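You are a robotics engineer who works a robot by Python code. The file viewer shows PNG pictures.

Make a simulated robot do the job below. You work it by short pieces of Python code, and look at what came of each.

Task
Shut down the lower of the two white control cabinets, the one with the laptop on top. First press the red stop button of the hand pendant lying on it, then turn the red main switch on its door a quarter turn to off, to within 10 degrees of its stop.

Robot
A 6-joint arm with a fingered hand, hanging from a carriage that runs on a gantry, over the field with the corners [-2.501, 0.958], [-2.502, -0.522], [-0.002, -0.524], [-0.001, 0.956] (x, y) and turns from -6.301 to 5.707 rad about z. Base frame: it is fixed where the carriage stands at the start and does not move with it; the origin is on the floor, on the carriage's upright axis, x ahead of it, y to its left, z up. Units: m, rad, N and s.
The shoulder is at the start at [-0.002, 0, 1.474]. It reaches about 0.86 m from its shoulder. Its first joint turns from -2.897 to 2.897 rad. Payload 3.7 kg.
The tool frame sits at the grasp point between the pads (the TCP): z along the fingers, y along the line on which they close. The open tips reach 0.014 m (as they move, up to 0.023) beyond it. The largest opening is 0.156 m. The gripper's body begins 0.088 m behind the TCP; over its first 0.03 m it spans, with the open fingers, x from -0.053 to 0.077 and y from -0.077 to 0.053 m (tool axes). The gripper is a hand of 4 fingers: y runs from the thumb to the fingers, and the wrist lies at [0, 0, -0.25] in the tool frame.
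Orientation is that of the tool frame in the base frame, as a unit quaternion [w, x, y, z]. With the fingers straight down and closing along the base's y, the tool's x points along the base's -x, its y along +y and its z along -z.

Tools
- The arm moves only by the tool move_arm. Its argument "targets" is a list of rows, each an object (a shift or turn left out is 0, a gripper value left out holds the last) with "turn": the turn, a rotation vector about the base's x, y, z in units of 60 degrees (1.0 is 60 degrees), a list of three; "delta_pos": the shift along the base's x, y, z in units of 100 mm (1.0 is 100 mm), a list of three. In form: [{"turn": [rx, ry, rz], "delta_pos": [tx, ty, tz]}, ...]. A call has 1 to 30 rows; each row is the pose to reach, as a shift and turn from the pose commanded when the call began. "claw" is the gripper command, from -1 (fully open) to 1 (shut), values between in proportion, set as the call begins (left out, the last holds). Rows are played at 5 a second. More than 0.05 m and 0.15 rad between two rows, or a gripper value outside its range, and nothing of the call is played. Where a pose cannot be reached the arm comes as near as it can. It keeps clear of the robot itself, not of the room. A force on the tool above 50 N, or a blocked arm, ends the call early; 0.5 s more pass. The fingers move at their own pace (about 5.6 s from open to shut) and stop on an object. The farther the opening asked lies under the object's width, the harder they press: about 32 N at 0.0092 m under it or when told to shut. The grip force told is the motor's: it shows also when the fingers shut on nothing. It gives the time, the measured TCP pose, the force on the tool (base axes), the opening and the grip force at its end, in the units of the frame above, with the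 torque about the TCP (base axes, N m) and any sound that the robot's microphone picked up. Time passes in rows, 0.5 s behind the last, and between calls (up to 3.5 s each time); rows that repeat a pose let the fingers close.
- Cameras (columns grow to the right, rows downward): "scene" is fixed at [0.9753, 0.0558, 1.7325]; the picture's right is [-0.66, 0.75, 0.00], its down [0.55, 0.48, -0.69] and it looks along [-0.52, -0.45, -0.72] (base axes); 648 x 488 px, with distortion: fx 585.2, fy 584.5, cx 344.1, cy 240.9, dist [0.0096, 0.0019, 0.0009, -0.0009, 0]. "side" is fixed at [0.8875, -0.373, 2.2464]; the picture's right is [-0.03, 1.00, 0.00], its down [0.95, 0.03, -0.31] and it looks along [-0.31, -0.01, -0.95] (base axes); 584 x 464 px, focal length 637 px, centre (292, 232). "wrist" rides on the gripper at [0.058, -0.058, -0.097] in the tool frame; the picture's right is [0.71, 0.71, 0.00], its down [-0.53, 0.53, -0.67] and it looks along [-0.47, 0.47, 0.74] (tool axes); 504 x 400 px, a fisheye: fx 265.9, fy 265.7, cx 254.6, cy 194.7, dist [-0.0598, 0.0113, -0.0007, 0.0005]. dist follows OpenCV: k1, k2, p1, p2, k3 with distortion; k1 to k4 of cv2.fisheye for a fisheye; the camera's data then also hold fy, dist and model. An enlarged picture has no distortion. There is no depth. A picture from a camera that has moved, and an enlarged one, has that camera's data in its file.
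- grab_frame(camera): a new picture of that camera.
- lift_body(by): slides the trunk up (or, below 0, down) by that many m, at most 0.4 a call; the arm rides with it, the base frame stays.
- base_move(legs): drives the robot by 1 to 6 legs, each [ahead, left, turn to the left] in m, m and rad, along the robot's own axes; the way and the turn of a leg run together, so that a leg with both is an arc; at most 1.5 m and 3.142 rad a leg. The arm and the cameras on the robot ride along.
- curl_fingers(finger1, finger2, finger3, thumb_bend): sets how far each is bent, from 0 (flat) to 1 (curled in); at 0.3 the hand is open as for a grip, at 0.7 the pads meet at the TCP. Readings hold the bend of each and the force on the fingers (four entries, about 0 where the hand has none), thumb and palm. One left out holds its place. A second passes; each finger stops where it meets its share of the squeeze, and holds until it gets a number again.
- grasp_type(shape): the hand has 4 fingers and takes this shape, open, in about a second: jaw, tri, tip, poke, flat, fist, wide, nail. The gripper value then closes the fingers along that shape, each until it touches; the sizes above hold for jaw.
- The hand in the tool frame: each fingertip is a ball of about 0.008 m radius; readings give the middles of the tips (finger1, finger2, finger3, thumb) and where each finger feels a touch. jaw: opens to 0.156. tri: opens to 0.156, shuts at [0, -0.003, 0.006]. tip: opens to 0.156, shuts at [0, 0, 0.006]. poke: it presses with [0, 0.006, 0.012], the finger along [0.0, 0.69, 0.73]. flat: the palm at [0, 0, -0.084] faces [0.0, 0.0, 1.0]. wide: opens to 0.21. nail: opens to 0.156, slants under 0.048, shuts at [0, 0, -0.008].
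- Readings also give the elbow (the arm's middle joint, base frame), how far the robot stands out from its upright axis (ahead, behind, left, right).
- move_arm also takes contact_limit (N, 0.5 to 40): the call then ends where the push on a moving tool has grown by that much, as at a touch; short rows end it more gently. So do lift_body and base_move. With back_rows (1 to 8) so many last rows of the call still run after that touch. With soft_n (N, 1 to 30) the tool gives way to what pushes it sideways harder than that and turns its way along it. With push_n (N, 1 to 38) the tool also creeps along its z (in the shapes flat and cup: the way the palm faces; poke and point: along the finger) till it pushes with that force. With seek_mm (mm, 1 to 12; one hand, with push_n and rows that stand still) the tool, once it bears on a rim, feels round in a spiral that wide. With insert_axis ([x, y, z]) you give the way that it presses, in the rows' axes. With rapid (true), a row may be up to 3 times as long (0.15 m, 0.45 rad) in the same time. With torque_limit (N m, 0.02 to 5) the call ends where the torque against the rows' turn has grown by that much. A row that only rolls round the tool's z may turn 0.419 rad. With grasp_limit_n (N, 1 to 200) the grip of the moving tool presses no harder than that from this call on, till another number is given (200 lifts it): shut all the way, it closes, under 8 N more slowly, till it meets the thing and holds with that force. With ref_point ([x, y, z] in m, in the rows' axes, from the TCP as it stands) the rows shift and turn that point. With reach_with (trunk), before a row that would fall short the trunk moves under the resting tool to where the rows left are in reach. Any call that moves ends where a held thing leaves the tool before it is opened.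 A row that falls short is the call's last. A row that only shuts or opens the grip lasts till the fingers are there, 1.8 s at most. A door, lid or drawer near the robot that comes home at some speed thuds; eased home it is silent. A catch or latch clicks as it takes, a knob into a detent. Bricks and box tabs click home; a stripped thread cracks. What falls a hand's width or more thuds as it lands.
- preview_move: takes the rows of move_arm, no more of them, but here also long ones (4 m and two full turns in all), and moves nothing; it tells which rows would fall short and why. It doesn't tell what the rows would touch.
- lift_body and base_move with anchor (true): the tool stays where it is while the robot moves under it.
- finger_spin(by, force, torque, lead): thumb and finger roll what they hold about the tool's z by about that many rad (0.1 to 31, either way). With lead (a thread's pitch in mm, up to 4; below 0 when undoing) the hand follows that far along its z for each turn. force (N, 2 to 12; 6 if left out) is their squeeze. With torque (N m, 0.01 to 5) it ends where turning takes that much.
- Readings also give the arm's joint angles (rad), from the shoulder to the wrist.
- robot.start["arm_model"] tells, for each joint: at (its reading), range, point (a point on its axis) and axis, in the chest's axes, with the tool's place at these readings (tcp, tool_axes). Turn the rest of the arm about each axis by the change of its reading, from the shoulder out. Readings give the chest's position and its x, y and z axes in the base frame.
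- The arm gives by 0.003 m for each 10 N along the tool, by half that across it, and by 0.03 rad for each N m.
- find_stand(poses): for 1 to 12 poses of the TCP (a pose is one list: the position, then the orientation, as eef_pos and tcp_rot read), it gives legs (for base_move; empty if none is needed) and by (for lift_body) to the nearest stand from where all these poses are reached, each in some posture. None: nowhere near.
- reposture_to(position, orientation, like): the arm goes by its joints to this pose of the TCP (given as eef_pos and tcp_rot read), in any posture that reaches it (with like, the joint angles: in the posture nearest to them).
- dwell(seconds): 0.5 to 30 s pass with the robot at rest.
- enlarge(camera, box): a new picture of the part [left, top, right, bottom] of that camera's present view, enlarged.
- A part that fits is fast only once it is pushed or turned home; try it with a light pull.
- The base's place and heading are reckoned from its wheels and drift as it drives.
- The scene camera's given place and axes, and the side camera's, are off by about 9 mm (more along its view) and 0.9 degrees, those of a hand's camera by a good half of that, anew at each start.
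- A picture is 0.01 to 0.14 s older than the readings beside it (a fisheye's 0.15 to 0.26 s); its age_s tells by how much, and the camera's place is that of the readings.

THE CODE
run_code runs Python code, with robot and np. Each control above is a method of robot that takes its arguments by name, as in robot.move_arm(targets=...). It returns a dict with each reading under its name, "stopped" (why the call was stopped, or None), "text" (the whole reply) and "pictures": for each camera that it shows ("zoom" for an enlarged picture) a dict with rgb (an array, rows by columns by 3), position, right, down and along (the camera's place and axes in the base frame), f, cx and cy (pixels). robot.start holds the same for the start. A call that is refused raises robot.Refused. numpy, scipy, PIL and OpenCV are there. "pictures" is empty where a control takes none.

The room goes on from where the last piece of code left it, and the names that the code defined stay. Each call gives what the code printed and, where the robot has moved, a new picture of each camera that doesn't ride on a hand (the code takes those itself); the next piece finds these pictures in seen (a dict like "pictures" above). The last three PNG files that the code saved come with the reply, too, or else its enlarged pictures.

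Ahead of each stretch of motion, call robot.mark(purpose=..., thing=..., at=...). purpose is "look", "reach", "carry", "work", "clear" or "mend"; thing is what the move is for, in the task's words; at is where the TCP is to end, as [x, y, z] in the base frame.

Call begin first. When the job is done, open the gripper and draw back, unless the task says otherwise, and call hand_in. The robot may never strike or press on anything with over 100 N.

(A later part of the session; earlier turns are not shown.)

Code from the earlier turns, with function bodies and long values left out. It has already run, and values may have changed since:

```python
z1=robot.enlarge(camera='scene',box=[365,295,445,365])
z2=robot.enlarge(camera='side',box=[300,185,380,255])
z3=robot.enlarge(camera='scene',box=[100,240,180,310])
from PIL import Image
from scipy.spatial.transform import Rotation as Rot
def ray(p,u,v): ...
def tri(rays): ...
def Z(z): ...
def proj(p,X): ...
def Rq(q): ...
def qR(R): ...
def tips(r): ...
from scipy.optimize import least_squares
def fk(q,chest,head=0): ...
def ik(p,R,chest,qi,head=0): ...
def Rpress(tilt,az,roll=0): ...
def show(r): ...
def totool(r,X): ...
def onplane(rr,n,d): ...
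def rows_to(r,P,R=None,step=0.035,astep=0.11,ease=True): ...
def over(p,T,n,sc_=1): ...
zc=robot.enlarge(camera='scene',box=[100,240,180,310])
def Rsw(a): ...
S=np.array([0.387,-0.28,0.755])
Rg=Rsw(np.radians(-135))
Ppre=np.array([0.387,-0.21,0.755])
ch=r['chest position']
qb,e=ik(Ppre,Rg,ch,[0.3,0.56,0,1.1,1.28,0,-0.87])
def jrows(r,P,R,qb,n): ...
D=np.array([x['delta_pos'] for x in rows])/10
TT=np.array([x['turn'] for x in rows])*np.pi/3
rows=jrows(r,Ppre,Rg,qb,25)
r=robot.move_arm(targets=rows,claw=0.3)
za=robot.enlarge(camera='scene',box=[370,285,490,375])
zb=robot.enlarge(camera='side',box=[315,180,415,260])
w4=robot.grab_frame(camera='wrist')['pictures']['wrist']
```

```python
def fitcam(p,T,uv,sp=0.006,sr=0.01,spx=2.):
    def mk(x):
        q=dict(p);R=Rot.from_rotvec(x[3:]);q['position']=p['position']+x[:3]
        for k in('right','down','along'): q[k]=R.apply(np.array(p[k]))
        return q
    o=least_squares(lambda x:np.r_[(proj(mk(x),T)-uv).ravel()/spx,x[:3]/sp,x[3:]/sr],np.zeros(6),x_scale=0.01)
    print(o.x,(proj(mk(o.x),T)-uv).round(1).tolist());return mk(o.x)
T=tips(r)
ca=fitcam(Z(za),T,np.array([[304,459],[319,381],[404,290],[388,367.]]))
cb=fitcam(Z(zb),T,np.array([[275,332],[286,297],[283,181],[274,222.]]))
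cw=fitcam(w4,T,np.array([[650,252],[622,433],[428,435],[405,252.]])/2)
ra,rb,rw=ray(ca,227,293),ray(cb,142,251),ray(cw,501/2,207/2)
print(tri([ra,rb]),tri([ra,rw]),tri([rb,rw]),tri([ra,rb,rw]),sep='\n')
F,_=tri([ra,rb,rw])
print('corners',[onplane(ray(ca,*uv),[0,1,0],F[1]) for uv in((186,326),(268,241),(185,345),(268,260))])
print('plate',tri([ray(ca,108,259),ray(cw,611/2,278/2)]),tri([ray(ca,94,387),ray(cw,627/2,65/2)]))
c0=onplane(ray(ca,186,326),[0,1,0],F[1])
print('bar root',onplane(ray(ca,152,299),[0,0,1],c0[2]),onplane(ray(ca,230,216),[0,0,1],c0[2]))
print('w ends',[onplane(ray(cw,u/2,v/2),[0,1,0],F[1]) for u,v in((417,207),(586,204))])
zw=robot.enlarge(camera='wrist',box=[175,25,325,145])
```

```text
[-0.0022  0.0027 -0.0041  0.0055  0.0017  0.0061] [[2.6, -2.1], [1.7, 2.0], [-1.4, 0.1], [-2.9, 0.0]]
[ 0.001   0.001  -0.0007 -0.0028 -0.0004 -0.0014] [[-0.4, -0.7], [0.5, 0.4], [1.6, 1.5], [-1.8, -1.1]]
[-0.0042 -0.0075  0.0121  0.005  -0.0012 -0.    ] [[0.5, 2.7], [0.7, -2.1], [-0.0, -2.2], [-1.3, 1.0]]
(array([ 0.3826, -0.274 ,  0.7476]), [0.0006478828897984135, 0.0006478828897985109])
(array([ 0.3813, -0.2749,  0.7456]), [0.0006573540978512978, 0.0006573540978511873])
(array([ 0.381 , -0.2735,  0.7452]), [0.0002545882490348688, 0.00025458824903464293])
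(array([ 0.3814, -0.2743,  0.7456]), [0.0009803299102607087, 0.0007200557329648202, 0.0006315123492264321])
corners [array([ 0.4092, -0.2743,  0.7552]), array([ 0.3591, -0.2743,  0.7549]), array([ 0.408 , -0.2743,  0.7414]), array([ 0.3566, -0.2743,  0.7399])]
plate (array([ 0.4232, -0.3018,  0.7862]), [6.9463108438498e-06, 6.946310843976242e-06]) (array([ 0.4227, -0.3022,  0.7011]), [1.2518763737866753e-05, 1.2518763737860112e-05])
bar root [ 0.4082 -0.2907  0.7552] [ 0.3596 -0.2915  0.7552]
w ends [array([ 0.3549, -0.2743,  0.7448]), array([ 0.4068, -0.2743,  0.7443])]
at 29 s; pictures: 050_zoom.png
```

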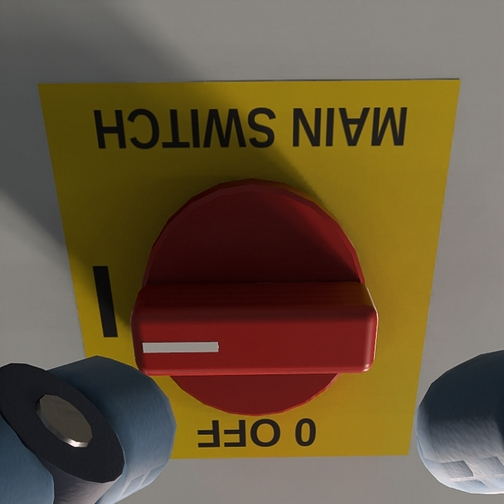

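```python
Pg=np.array([0.3815,-0.2775,0.7455])
robot.mark(purpose='reach',thing='red main switch on the door',at=list(map(float,Pg)))
d=Pg-np.array(r['eef_pos'])
rows=[{'delta_pos':[d[0]*10*min(1,t*1.6),d[1]*10*t,d[2]*10*min(1,t*1.6)]} for t in (0.15,0.35,0.55,0.72,0.85,0.92,0.97,1)]
r=robot.move_arm(targets=rows,contact_limit=5);show(r);print(tips(r))
za=robot.enlarge(camera='scene',box=[370,295,460,365])
zb=robot.enlarge(camera='side',box=[315,190,395,255])
w5=robot.grab_frame(camera='wrist')['pictures']['wrist']
Image.fromarray(Z(za)['rgb']).save('a.png');Image.fromarray(Z(zb)['rgb']).save('b.png');Image.fromarray(w5['rgb']).resize((1008,800),Image.LANCZOS).save('w.png')
```

```text
stopped None
clock 32.5
eef_pos [0.3814, -0.2775, 0.7435]
tcp_rot [0.653, 0.654, 0.272, -0.269]
force [0.4, 0.1, 1.7]
wrist_torque [-0.02, -0.02, -0.01]
opening 0.0552
gripper_force 0.1
bend [0.56, 0.56, 0.56, 0.56]
finger forces [0.0, 0.0, 0.1, 0.0, 0.0, 0.0]
fingertips [[0.0348, 0.0002, 0.0058], [0.0004, 0.0356, 0.0057], [-0.0358, 0.0004, 0.006], [-0.0005, -0.0355, 0.0063]]
joint angles [0.44, 0.642, 0.0, 0.953, 1.122, -0.014, -0.806]
elbow [0.2047, 0.1292, 0.7743]
robot x, y, heading [-0.005, 0.2322, -0.007]
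chest position [-0.0035, 0.2298, 1.0245]
* joints allow a turn about the tool's z of [3.665, -2.094]
[[ 0.4062 -0.2831  0.719 ]
 [ 0.4069 -0.2832  0.7684]
 [ 0.3564 -0.2837  0.7691]
 [ 0.356  -0.2838  0.7187]]
at 33 s; pictures: scene, side, a.png, b.png, w.png
```

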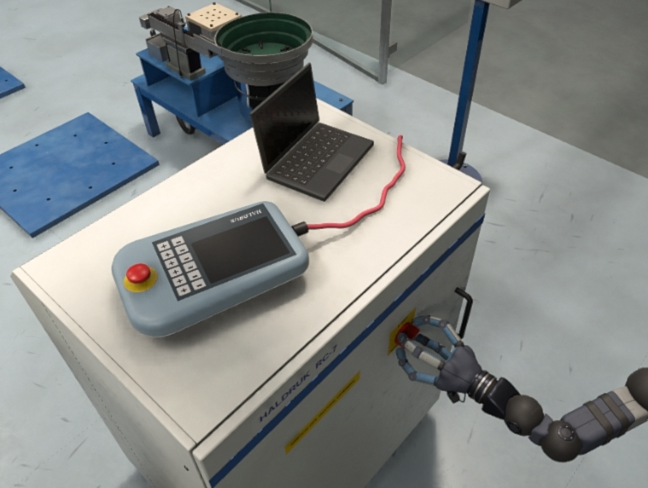

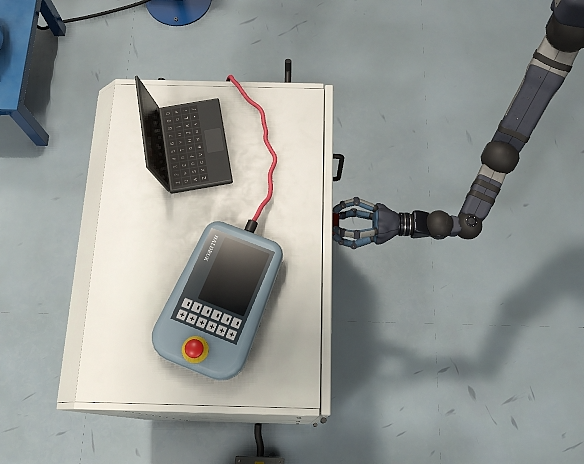

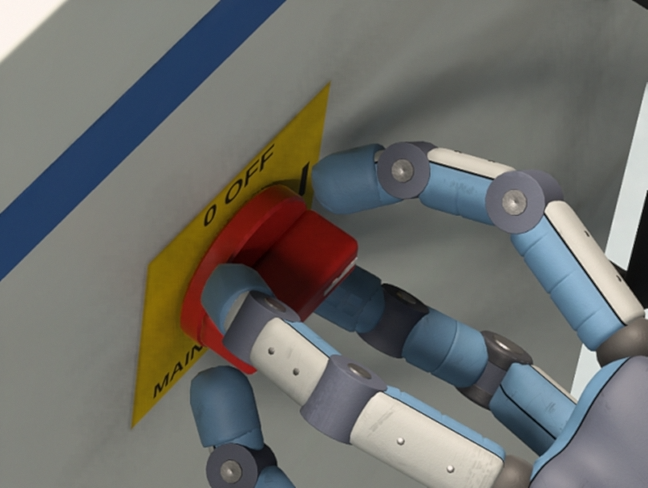

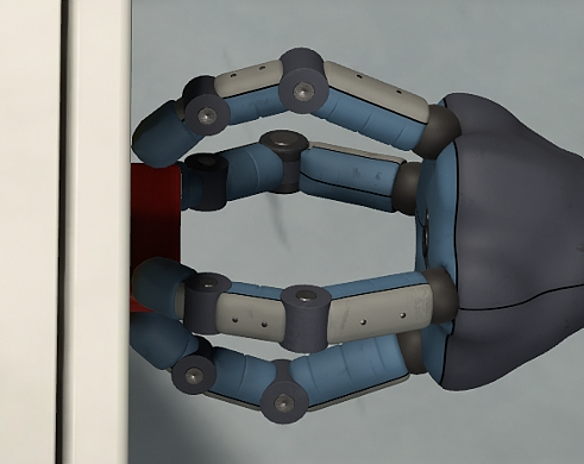

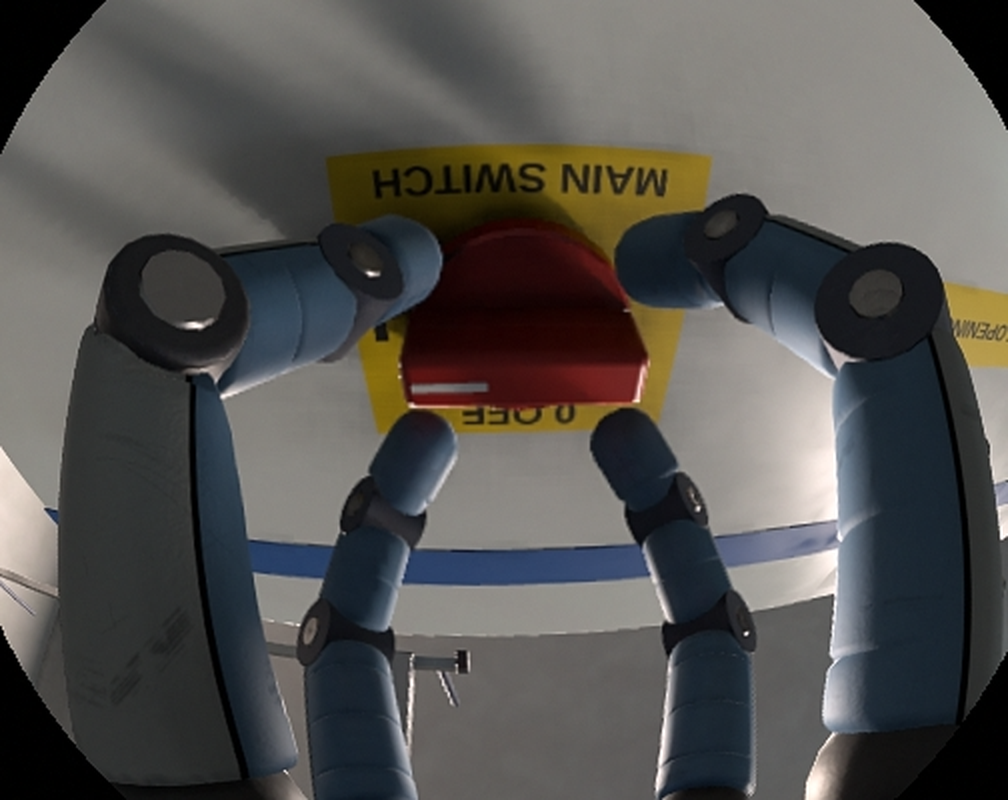

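```python
cw5=fitcam(w5,tips(r),np.array([[650,252],[622,433],[428,435],[405,252.]])/2)
X,e=tri([ray(cw5,524/2,386/2),rw]);print(X,e,onplane(ray(cw5,524/2,386/2),[0,1,0],F[1]))
robot.mark(purpose='reach',thing='red main switch on the door',at=list(map(float,Pg)))
r=robot.move_arm(targets=[{'delta_pos':[0,0,0.015]}]*6,claw=1);print(r['text']);print(tips(r))
def pics():
    za=robot.enlarge(camera='scene',box=[370,295,460,365])
    w5=robot.grab_frame(camera='wrist')['pictures']['wrist']
    Image.fromarray(Z(za)['rgb']).save('a.png');Image.fromarray(w5['rgb']).resize((1008,800),Image.LANCZOS).save('w.png')
pics()
```

```text
[-0.0039 -0.0082  0.0113  0.0054 -0.0014  0.0001] [[0.6, 2.7], [0.7, -2.1], [-0.0, -2.2], [-1.3, 0.9]]
[ 0.3806 -0.2741  0.7456] [0.00014910327636321013, 0.0001491032763632567] [ 0.3805 -0.2743  0.7458]
clock: 34.2
eef_pos: [0.3813, -0.2768, 0.7445]
tcp_rot: [0.653, 0.654, 0.273, -0.268]
force: [-0.4, 0.5, 0.6]
mean force: [0.1, -0.01, -0.09]
wrist_torque: [0.01, 0.01, 0.03]
opening: 0.0284
gripper_force: 0.0
shape: jaw
bend: [0.62, 0.64, 0.65, 0.62]
finger forces: [0.6, 0.1, 0.5, 0.0, 0.9, 0.0]
fingertips: [[0.0244, -0.0007, 0.0059], [-0.0001, 0.02, 0.0064], [-0.0166, 0.0002, 0.007], [-0.0004, -0.0235, 0.0069]]
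touch: [[0.0189, 0.0041, 0.0063], -, [-0.0115, -0.0056, 0.0076], [-0.0046, -0.0197, 0.0059]]
joint angles: [0.44, 0.639, 0.0, 0.965, 1.122, -0.019, -0.815]
elbow: [0.2039, 0.1279, 0.7726]
joints allow a turn about the tool's z of: [3.665, -2.094]
trunk travel left (down, up): [-0.091, 0.588]
robot x, y, heading: [-0.005, 0.2322, -0.007]
stands out: [0.441, 0.094, 0.094, 0.522]
chest position: [-0.0035, 0.2299, 1.0245]
chest axes: [[1.0, -0.0047, -0.0001], [0.0047, 1.0, 0.0], [0.0001, 0.0, 1.0]]
[[ 0.3981 -0.2825  0.7267]
 [ 0.3954 -0.2832  0.7587]
 [ 0.3697 -0.2839  0.7563]
 [ 0.3644 -0.2837  0.7281]]
at 34 s; pictures: scene, side, a.png, w.png
```

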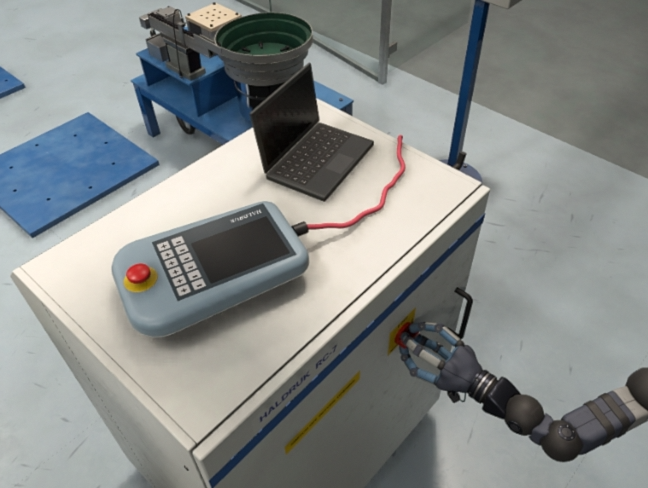

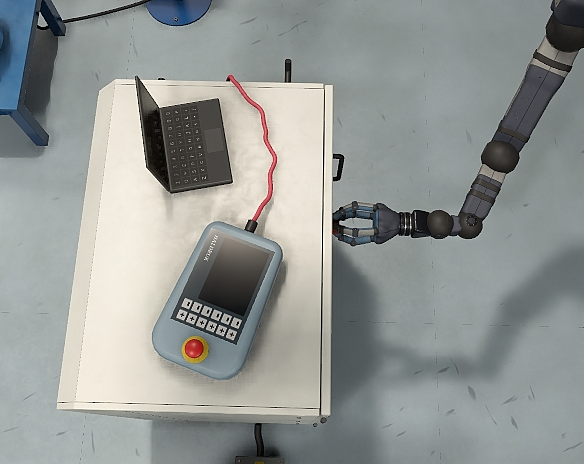

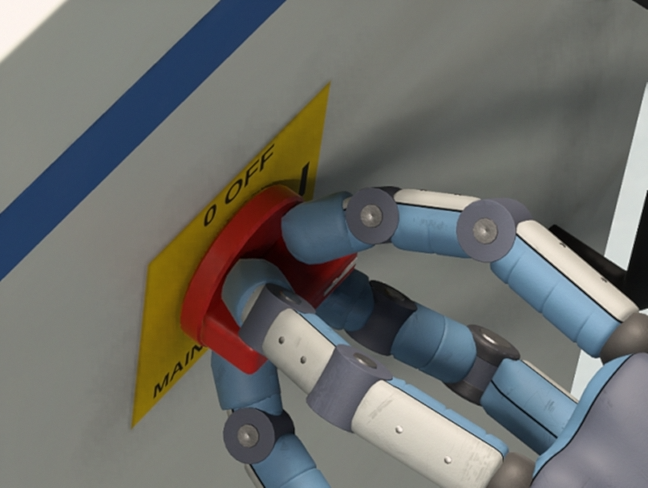

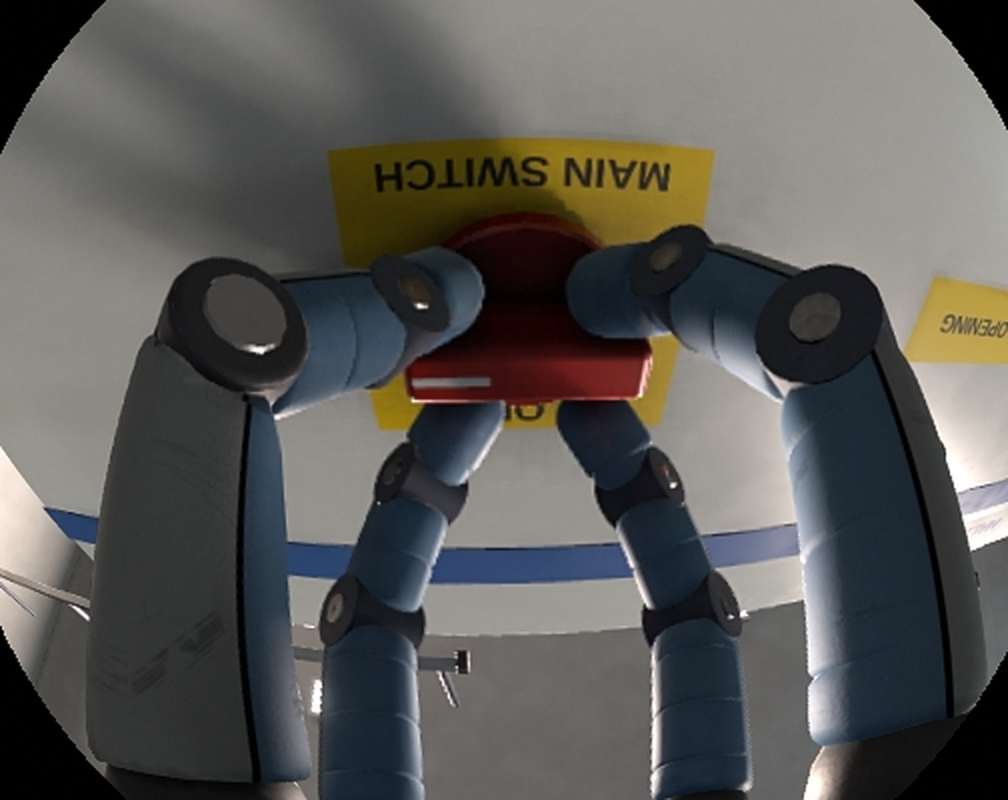

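```python
g=robot.grab_frame(camera='wrist');print(g['text'])
robot.mark(purpose='work',thing='red main switch on the door',at=[0.383,-0.277,0.7425])
ts=np.arange(1,17)/16;ts=ts-0.3*np.sin(2*np.pi*ts)/(2*np.pi)
r=robot.move_arm(targets=[{'turn':[0,1.5*t,0]} for t in ts],ref_point=[-0.0005,0,-0.002],torque_limit=1.8);print(r['text']);print(tips(r))
print('turned',np.degrees((Rq(r['tcp_rot'])*Rg.inv()).as_rotvec()))
pics()
```

```text
taken
clock: 37.8
eef_pos: [0.3815, -0.2771, 0.7422]
tcp_rot: [0.271, 0.272, 0.654, -0.652]
force: [-1.6, -3.3, -1.8]
wrist_torque: [-0.01, -0.18, 0.28]
opening: 0.0224
gripper_force: 32.1
shape: jaw
bend: [0.71, 0.7, 0.69, 0.63]
finger forces: [24.4, 36.0, 53.0, 0.0, 37.3, 0.0]
fingertips: [[0.0097, -0.0087, 0.0005], [-0.0062, 0.0111, 0.0039], [-0.0118, 0.0044, 0.0051], [-0.0001, -0.0158, 0.0029]]
touch: [[0.0066, -0.005, 0.004], [-0.0044, 0.0077, 0.0041], [-0.0088, 0.0032, 0.0062], [-0.0031, -0.0133, 0.0038]]
joint angles: [0.438, 0.649, 0.0, 0.93, 1.126, -0.007, -2.36]
elbow: [0.2065, 0.1317, 0.777]
joints allow a turn about the tool's z of: [5.236, -0.524]
trunk travel left (down, up): [-0.091, 0.588]
robot x, y, heading: [-0.005, 0.2322, -0.007]
stands out: [0.442, 0.094, 0.094, 0.521]
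chest position: [-0.0037, 0.2296, 1.0245]
chest axes: [[1.0, -0.0047, -0.0003], [0.0047, 1.0, -0.0003], [0.0003, 0.0003, 1.0]]
heard: click
[[ 0.3685 -0.2776  0.7415]
 [ 0.3937 -0.281   0.7388]
 [ 0.3929 -0.2822  0.7474]
 [ 0.3704 -0.28    0.7534]]
turned [ 0.152  89.8474  0.1318]
at 38 s; pictures: scene, side, a.png, w.png
```

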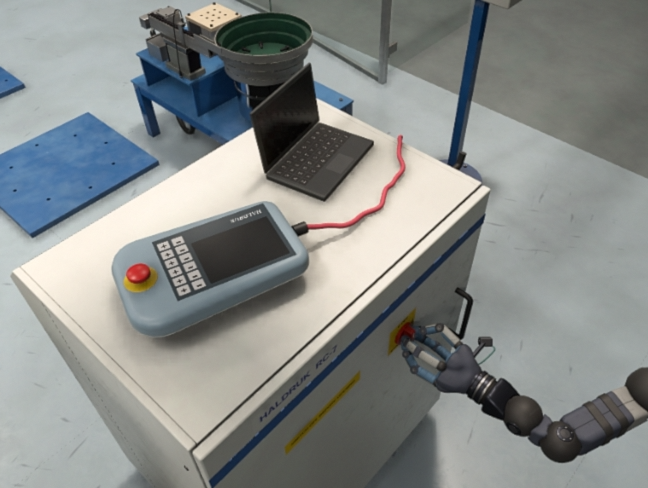

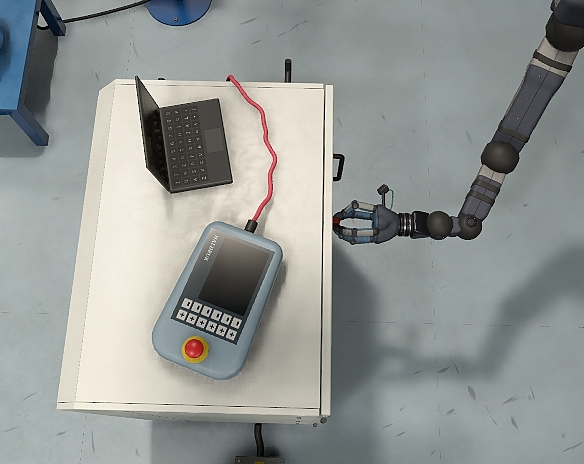

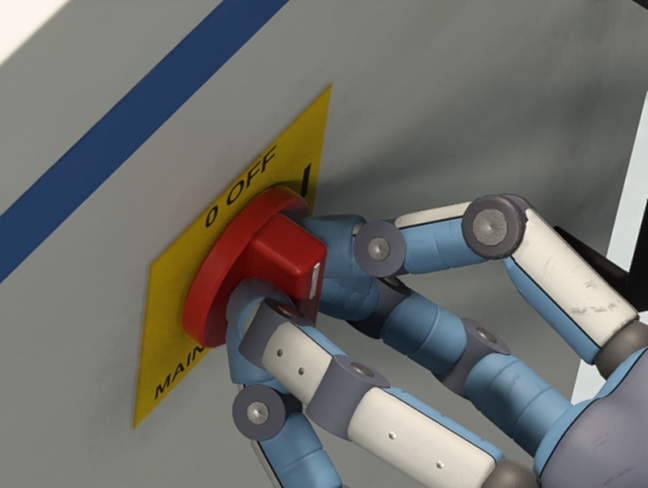

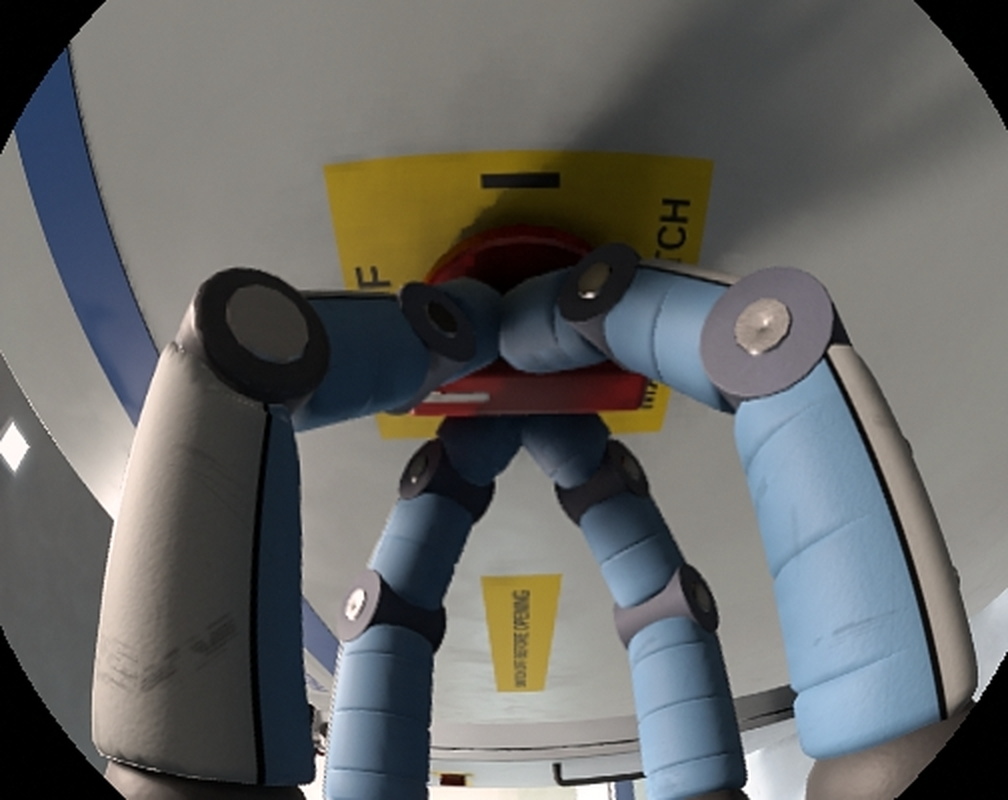

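```python
Pb=np.array(r['eef_pos'])+[0,0.125,0]
robot.mark(purpose='clear',thing='red main switch on the door',at=list(map(float,Pb)))
print(robot.preview_move(targets=rows_to(r,Pb,None,step=0.025))['text'])
r=robot.move_arm(targets=[{}],claw=0.0);show(r)
if r['opening']>0.045 and max(r['finger forces'])<1:
    r=robot.move_arm(targets=rows_to(r,Pb,None,step=0.025),claw=-1);print(r['text'])
za=robot.enlarge(camera='scene',box=[365,295,445,365])
zc=robot.enlarge(camera='scene',box=[100,240,180,310])
zd=robot.enlarge(camera='side',box=[300,185,380,255])
zw=robot.enlarge(camera='wrist',box=[195,10,325,120])
Image.fromarray(np.vstack([np.hstack([Z(z1)['rgb'],Z(za)['rgb']]),np.hstack([Z(z3)['rgb'],Z(zc)['rgb']])])).save('a.png')
Image.fromarray(np.hstack([Z(z2)['rgb'],Z(zd)['rgb']])).save('b.png')
Image.fromarray(Z(zw)['rgb']).save('w.png')
```

```text
every row is in reach
fingertips at the last pose, as now bent (base frame): [[0.37, -0.152, 0.741], [0.395, -0.155, 0.739], [0.394, -0.156, 0.748], [0.372, -0.154, 0.754]]
stopped None
clock 39.6
eef_pos [0.3829, -0.2764, 0.7422]
tcp_rot [-0.27, -0.27, -0.652, 0.655]
force [0.0, -0.7, -0.2]
wrist_torque [0.02, -0.02, -0.03]
opening 0.0784
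gripper_force 0.0
bend [0.5, 0.5, 0.5, 0.49]
finger forces [0.1, 0.1, 0.0, 0.1, 0.0, 0.0]
fingertips [[0.0462, 0.0004, 0.0055], [0.0, 0.046, 0.0057], [-0.046, -0.0009, 0.0053], [-0.0001, -0.0481, 0.006]]
joint angles [0.435, 0.651, 0.0, 0.923, 1.133, 0.0, -2.363]
elbow [0.2092, 0.1292, 0.7776]
robot x, y, heading [-0.005, 0.2322, -0.007]
chest position [-0.0034, 0.2299, 1.0245]
* mean force [-0.68, -0.75, -0.75]
* joints allow a turn about the tool's z of [5.236, -0.524]
clock: 41.1
eef_pos: [0.3822, -0.1513, 0.744]
tcp_rot: [-0.27, -0.27, -0.652, 0.655]
force: [-0.2, 0.4, -0.3]
wrist_torque: [0.01, -0.02, -0.04]
opening: 0.1508
gripper_force: 0.0
shape: jaw
bend: [0.3, 0.3, 0.3, 0.32]
finger forces: [0.1, 0.0, 0.0, 0.0, 0.1, 0.0]
fingertips: [[0.086, 0.0, 0.0062], [-0.0007, 0.086, 0.006], [-0.0852, -0.0003, 0.0065], [0.0001, -0.085, 0.007]]
joint angles: [0.141, 0.504, 0.0, 1.236, 1.428, -0.023, -2.527]
elbow: [0.1883, 0.2013, 0.7444]
joints allow a turn about the tool's z of: [5.411, -0.349]
trunk travel left (down, up): [-0.091, 0.588]
robot x, y, heading: [-0.005, 0.2322, -0.007]
stands out: [0.461, 0.094, 0.094, 0.395]
chest position: [-0.0033, 0.2298, 1.0245]
chest axes: [[1.0, -0.0047, 0.0001], [0.0047, 1.0, -0.0001], [-0.0001, 0.0001, 1.0]]
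at 41 s; pictures: scene, side, a.png, b.png, w.png
```

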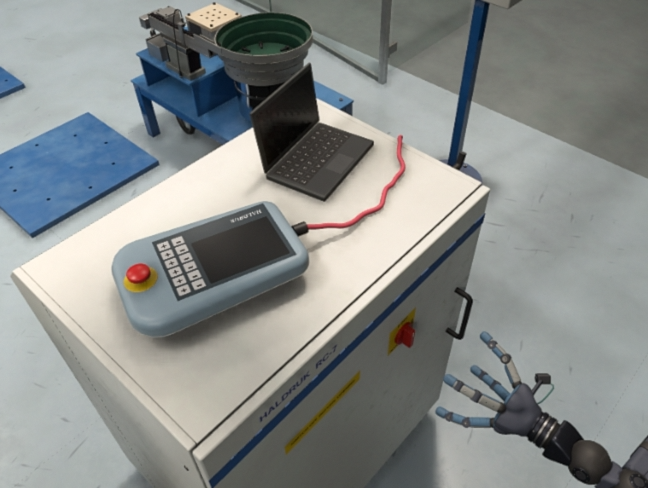

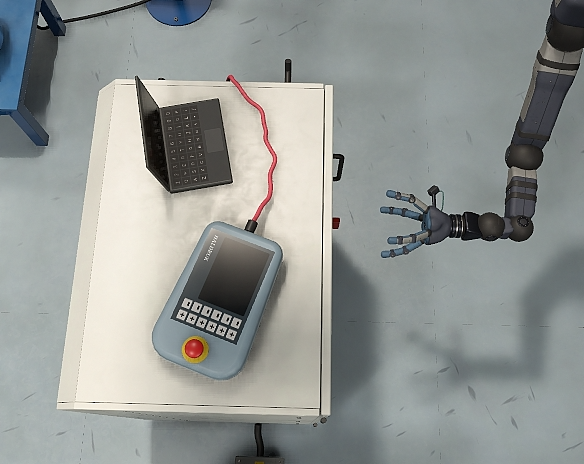

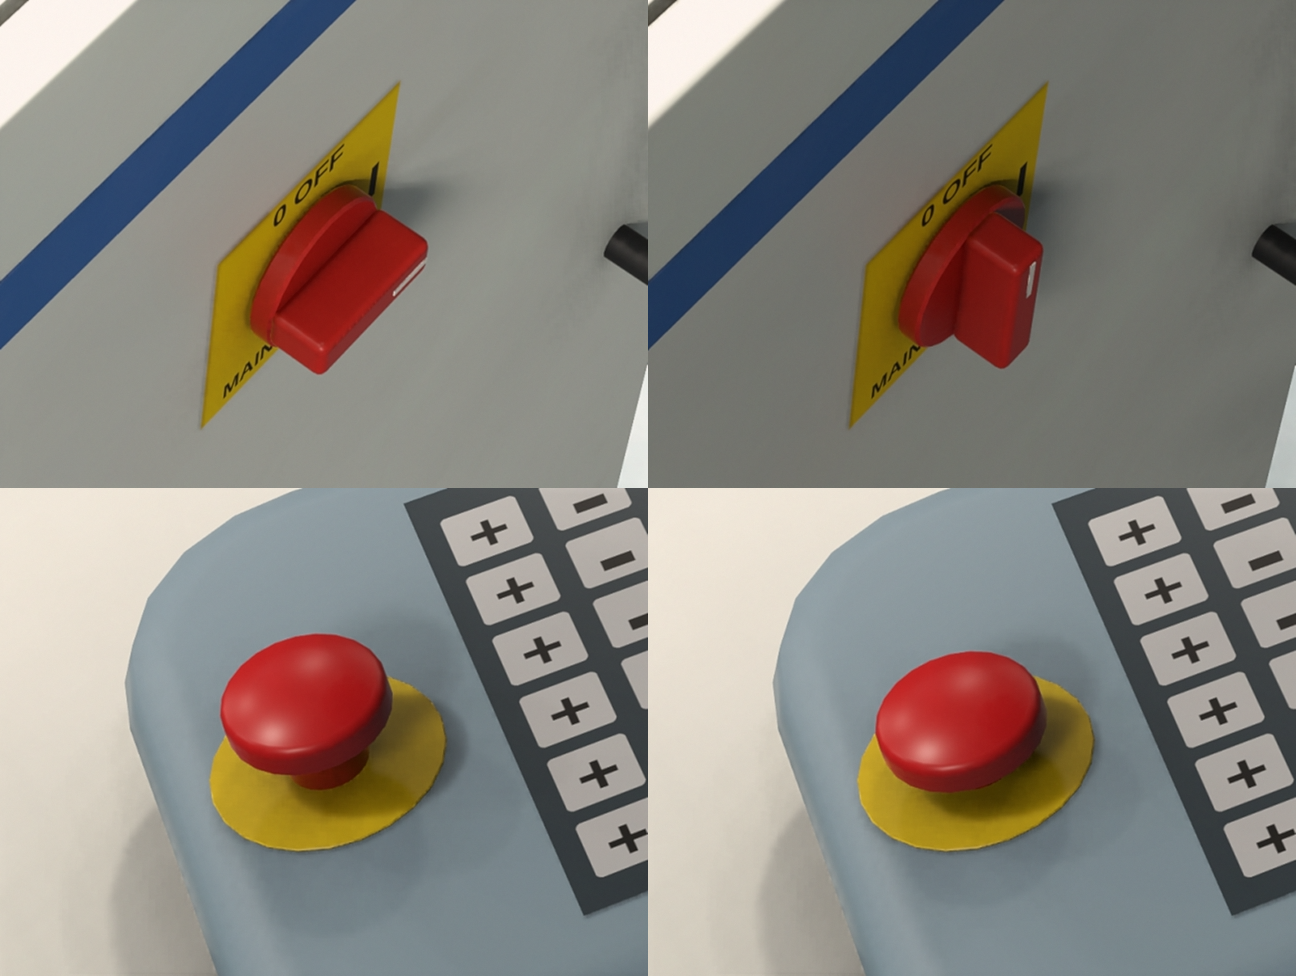

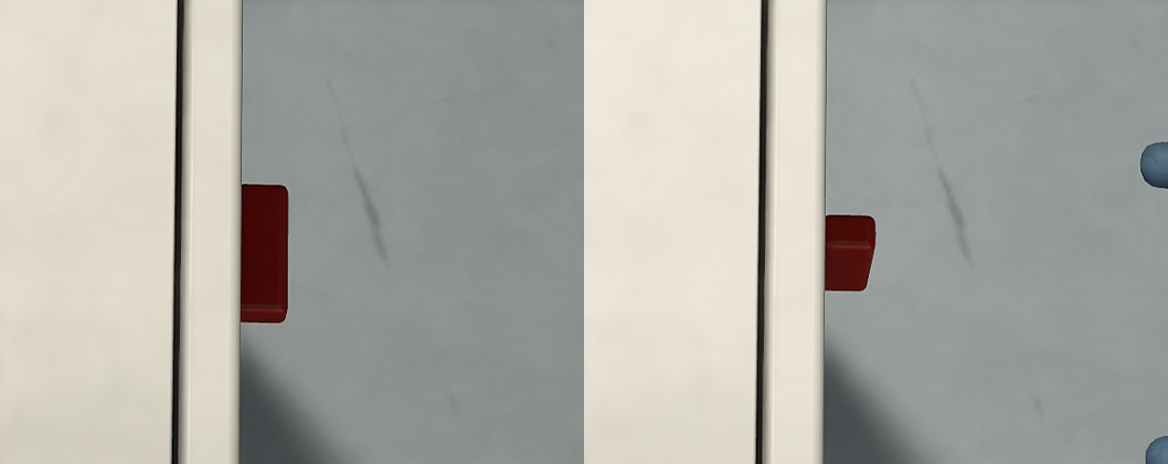

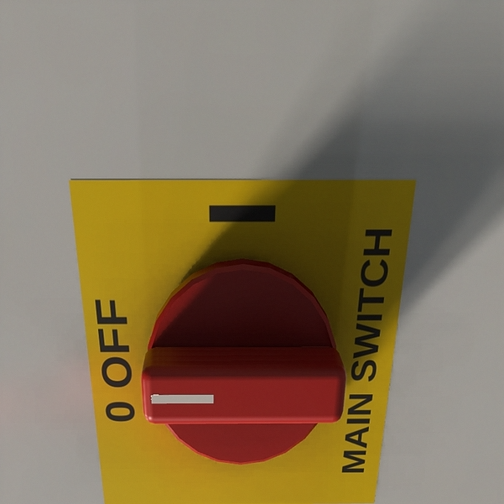

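Request:
hand_in()

```text
Handed in.
```

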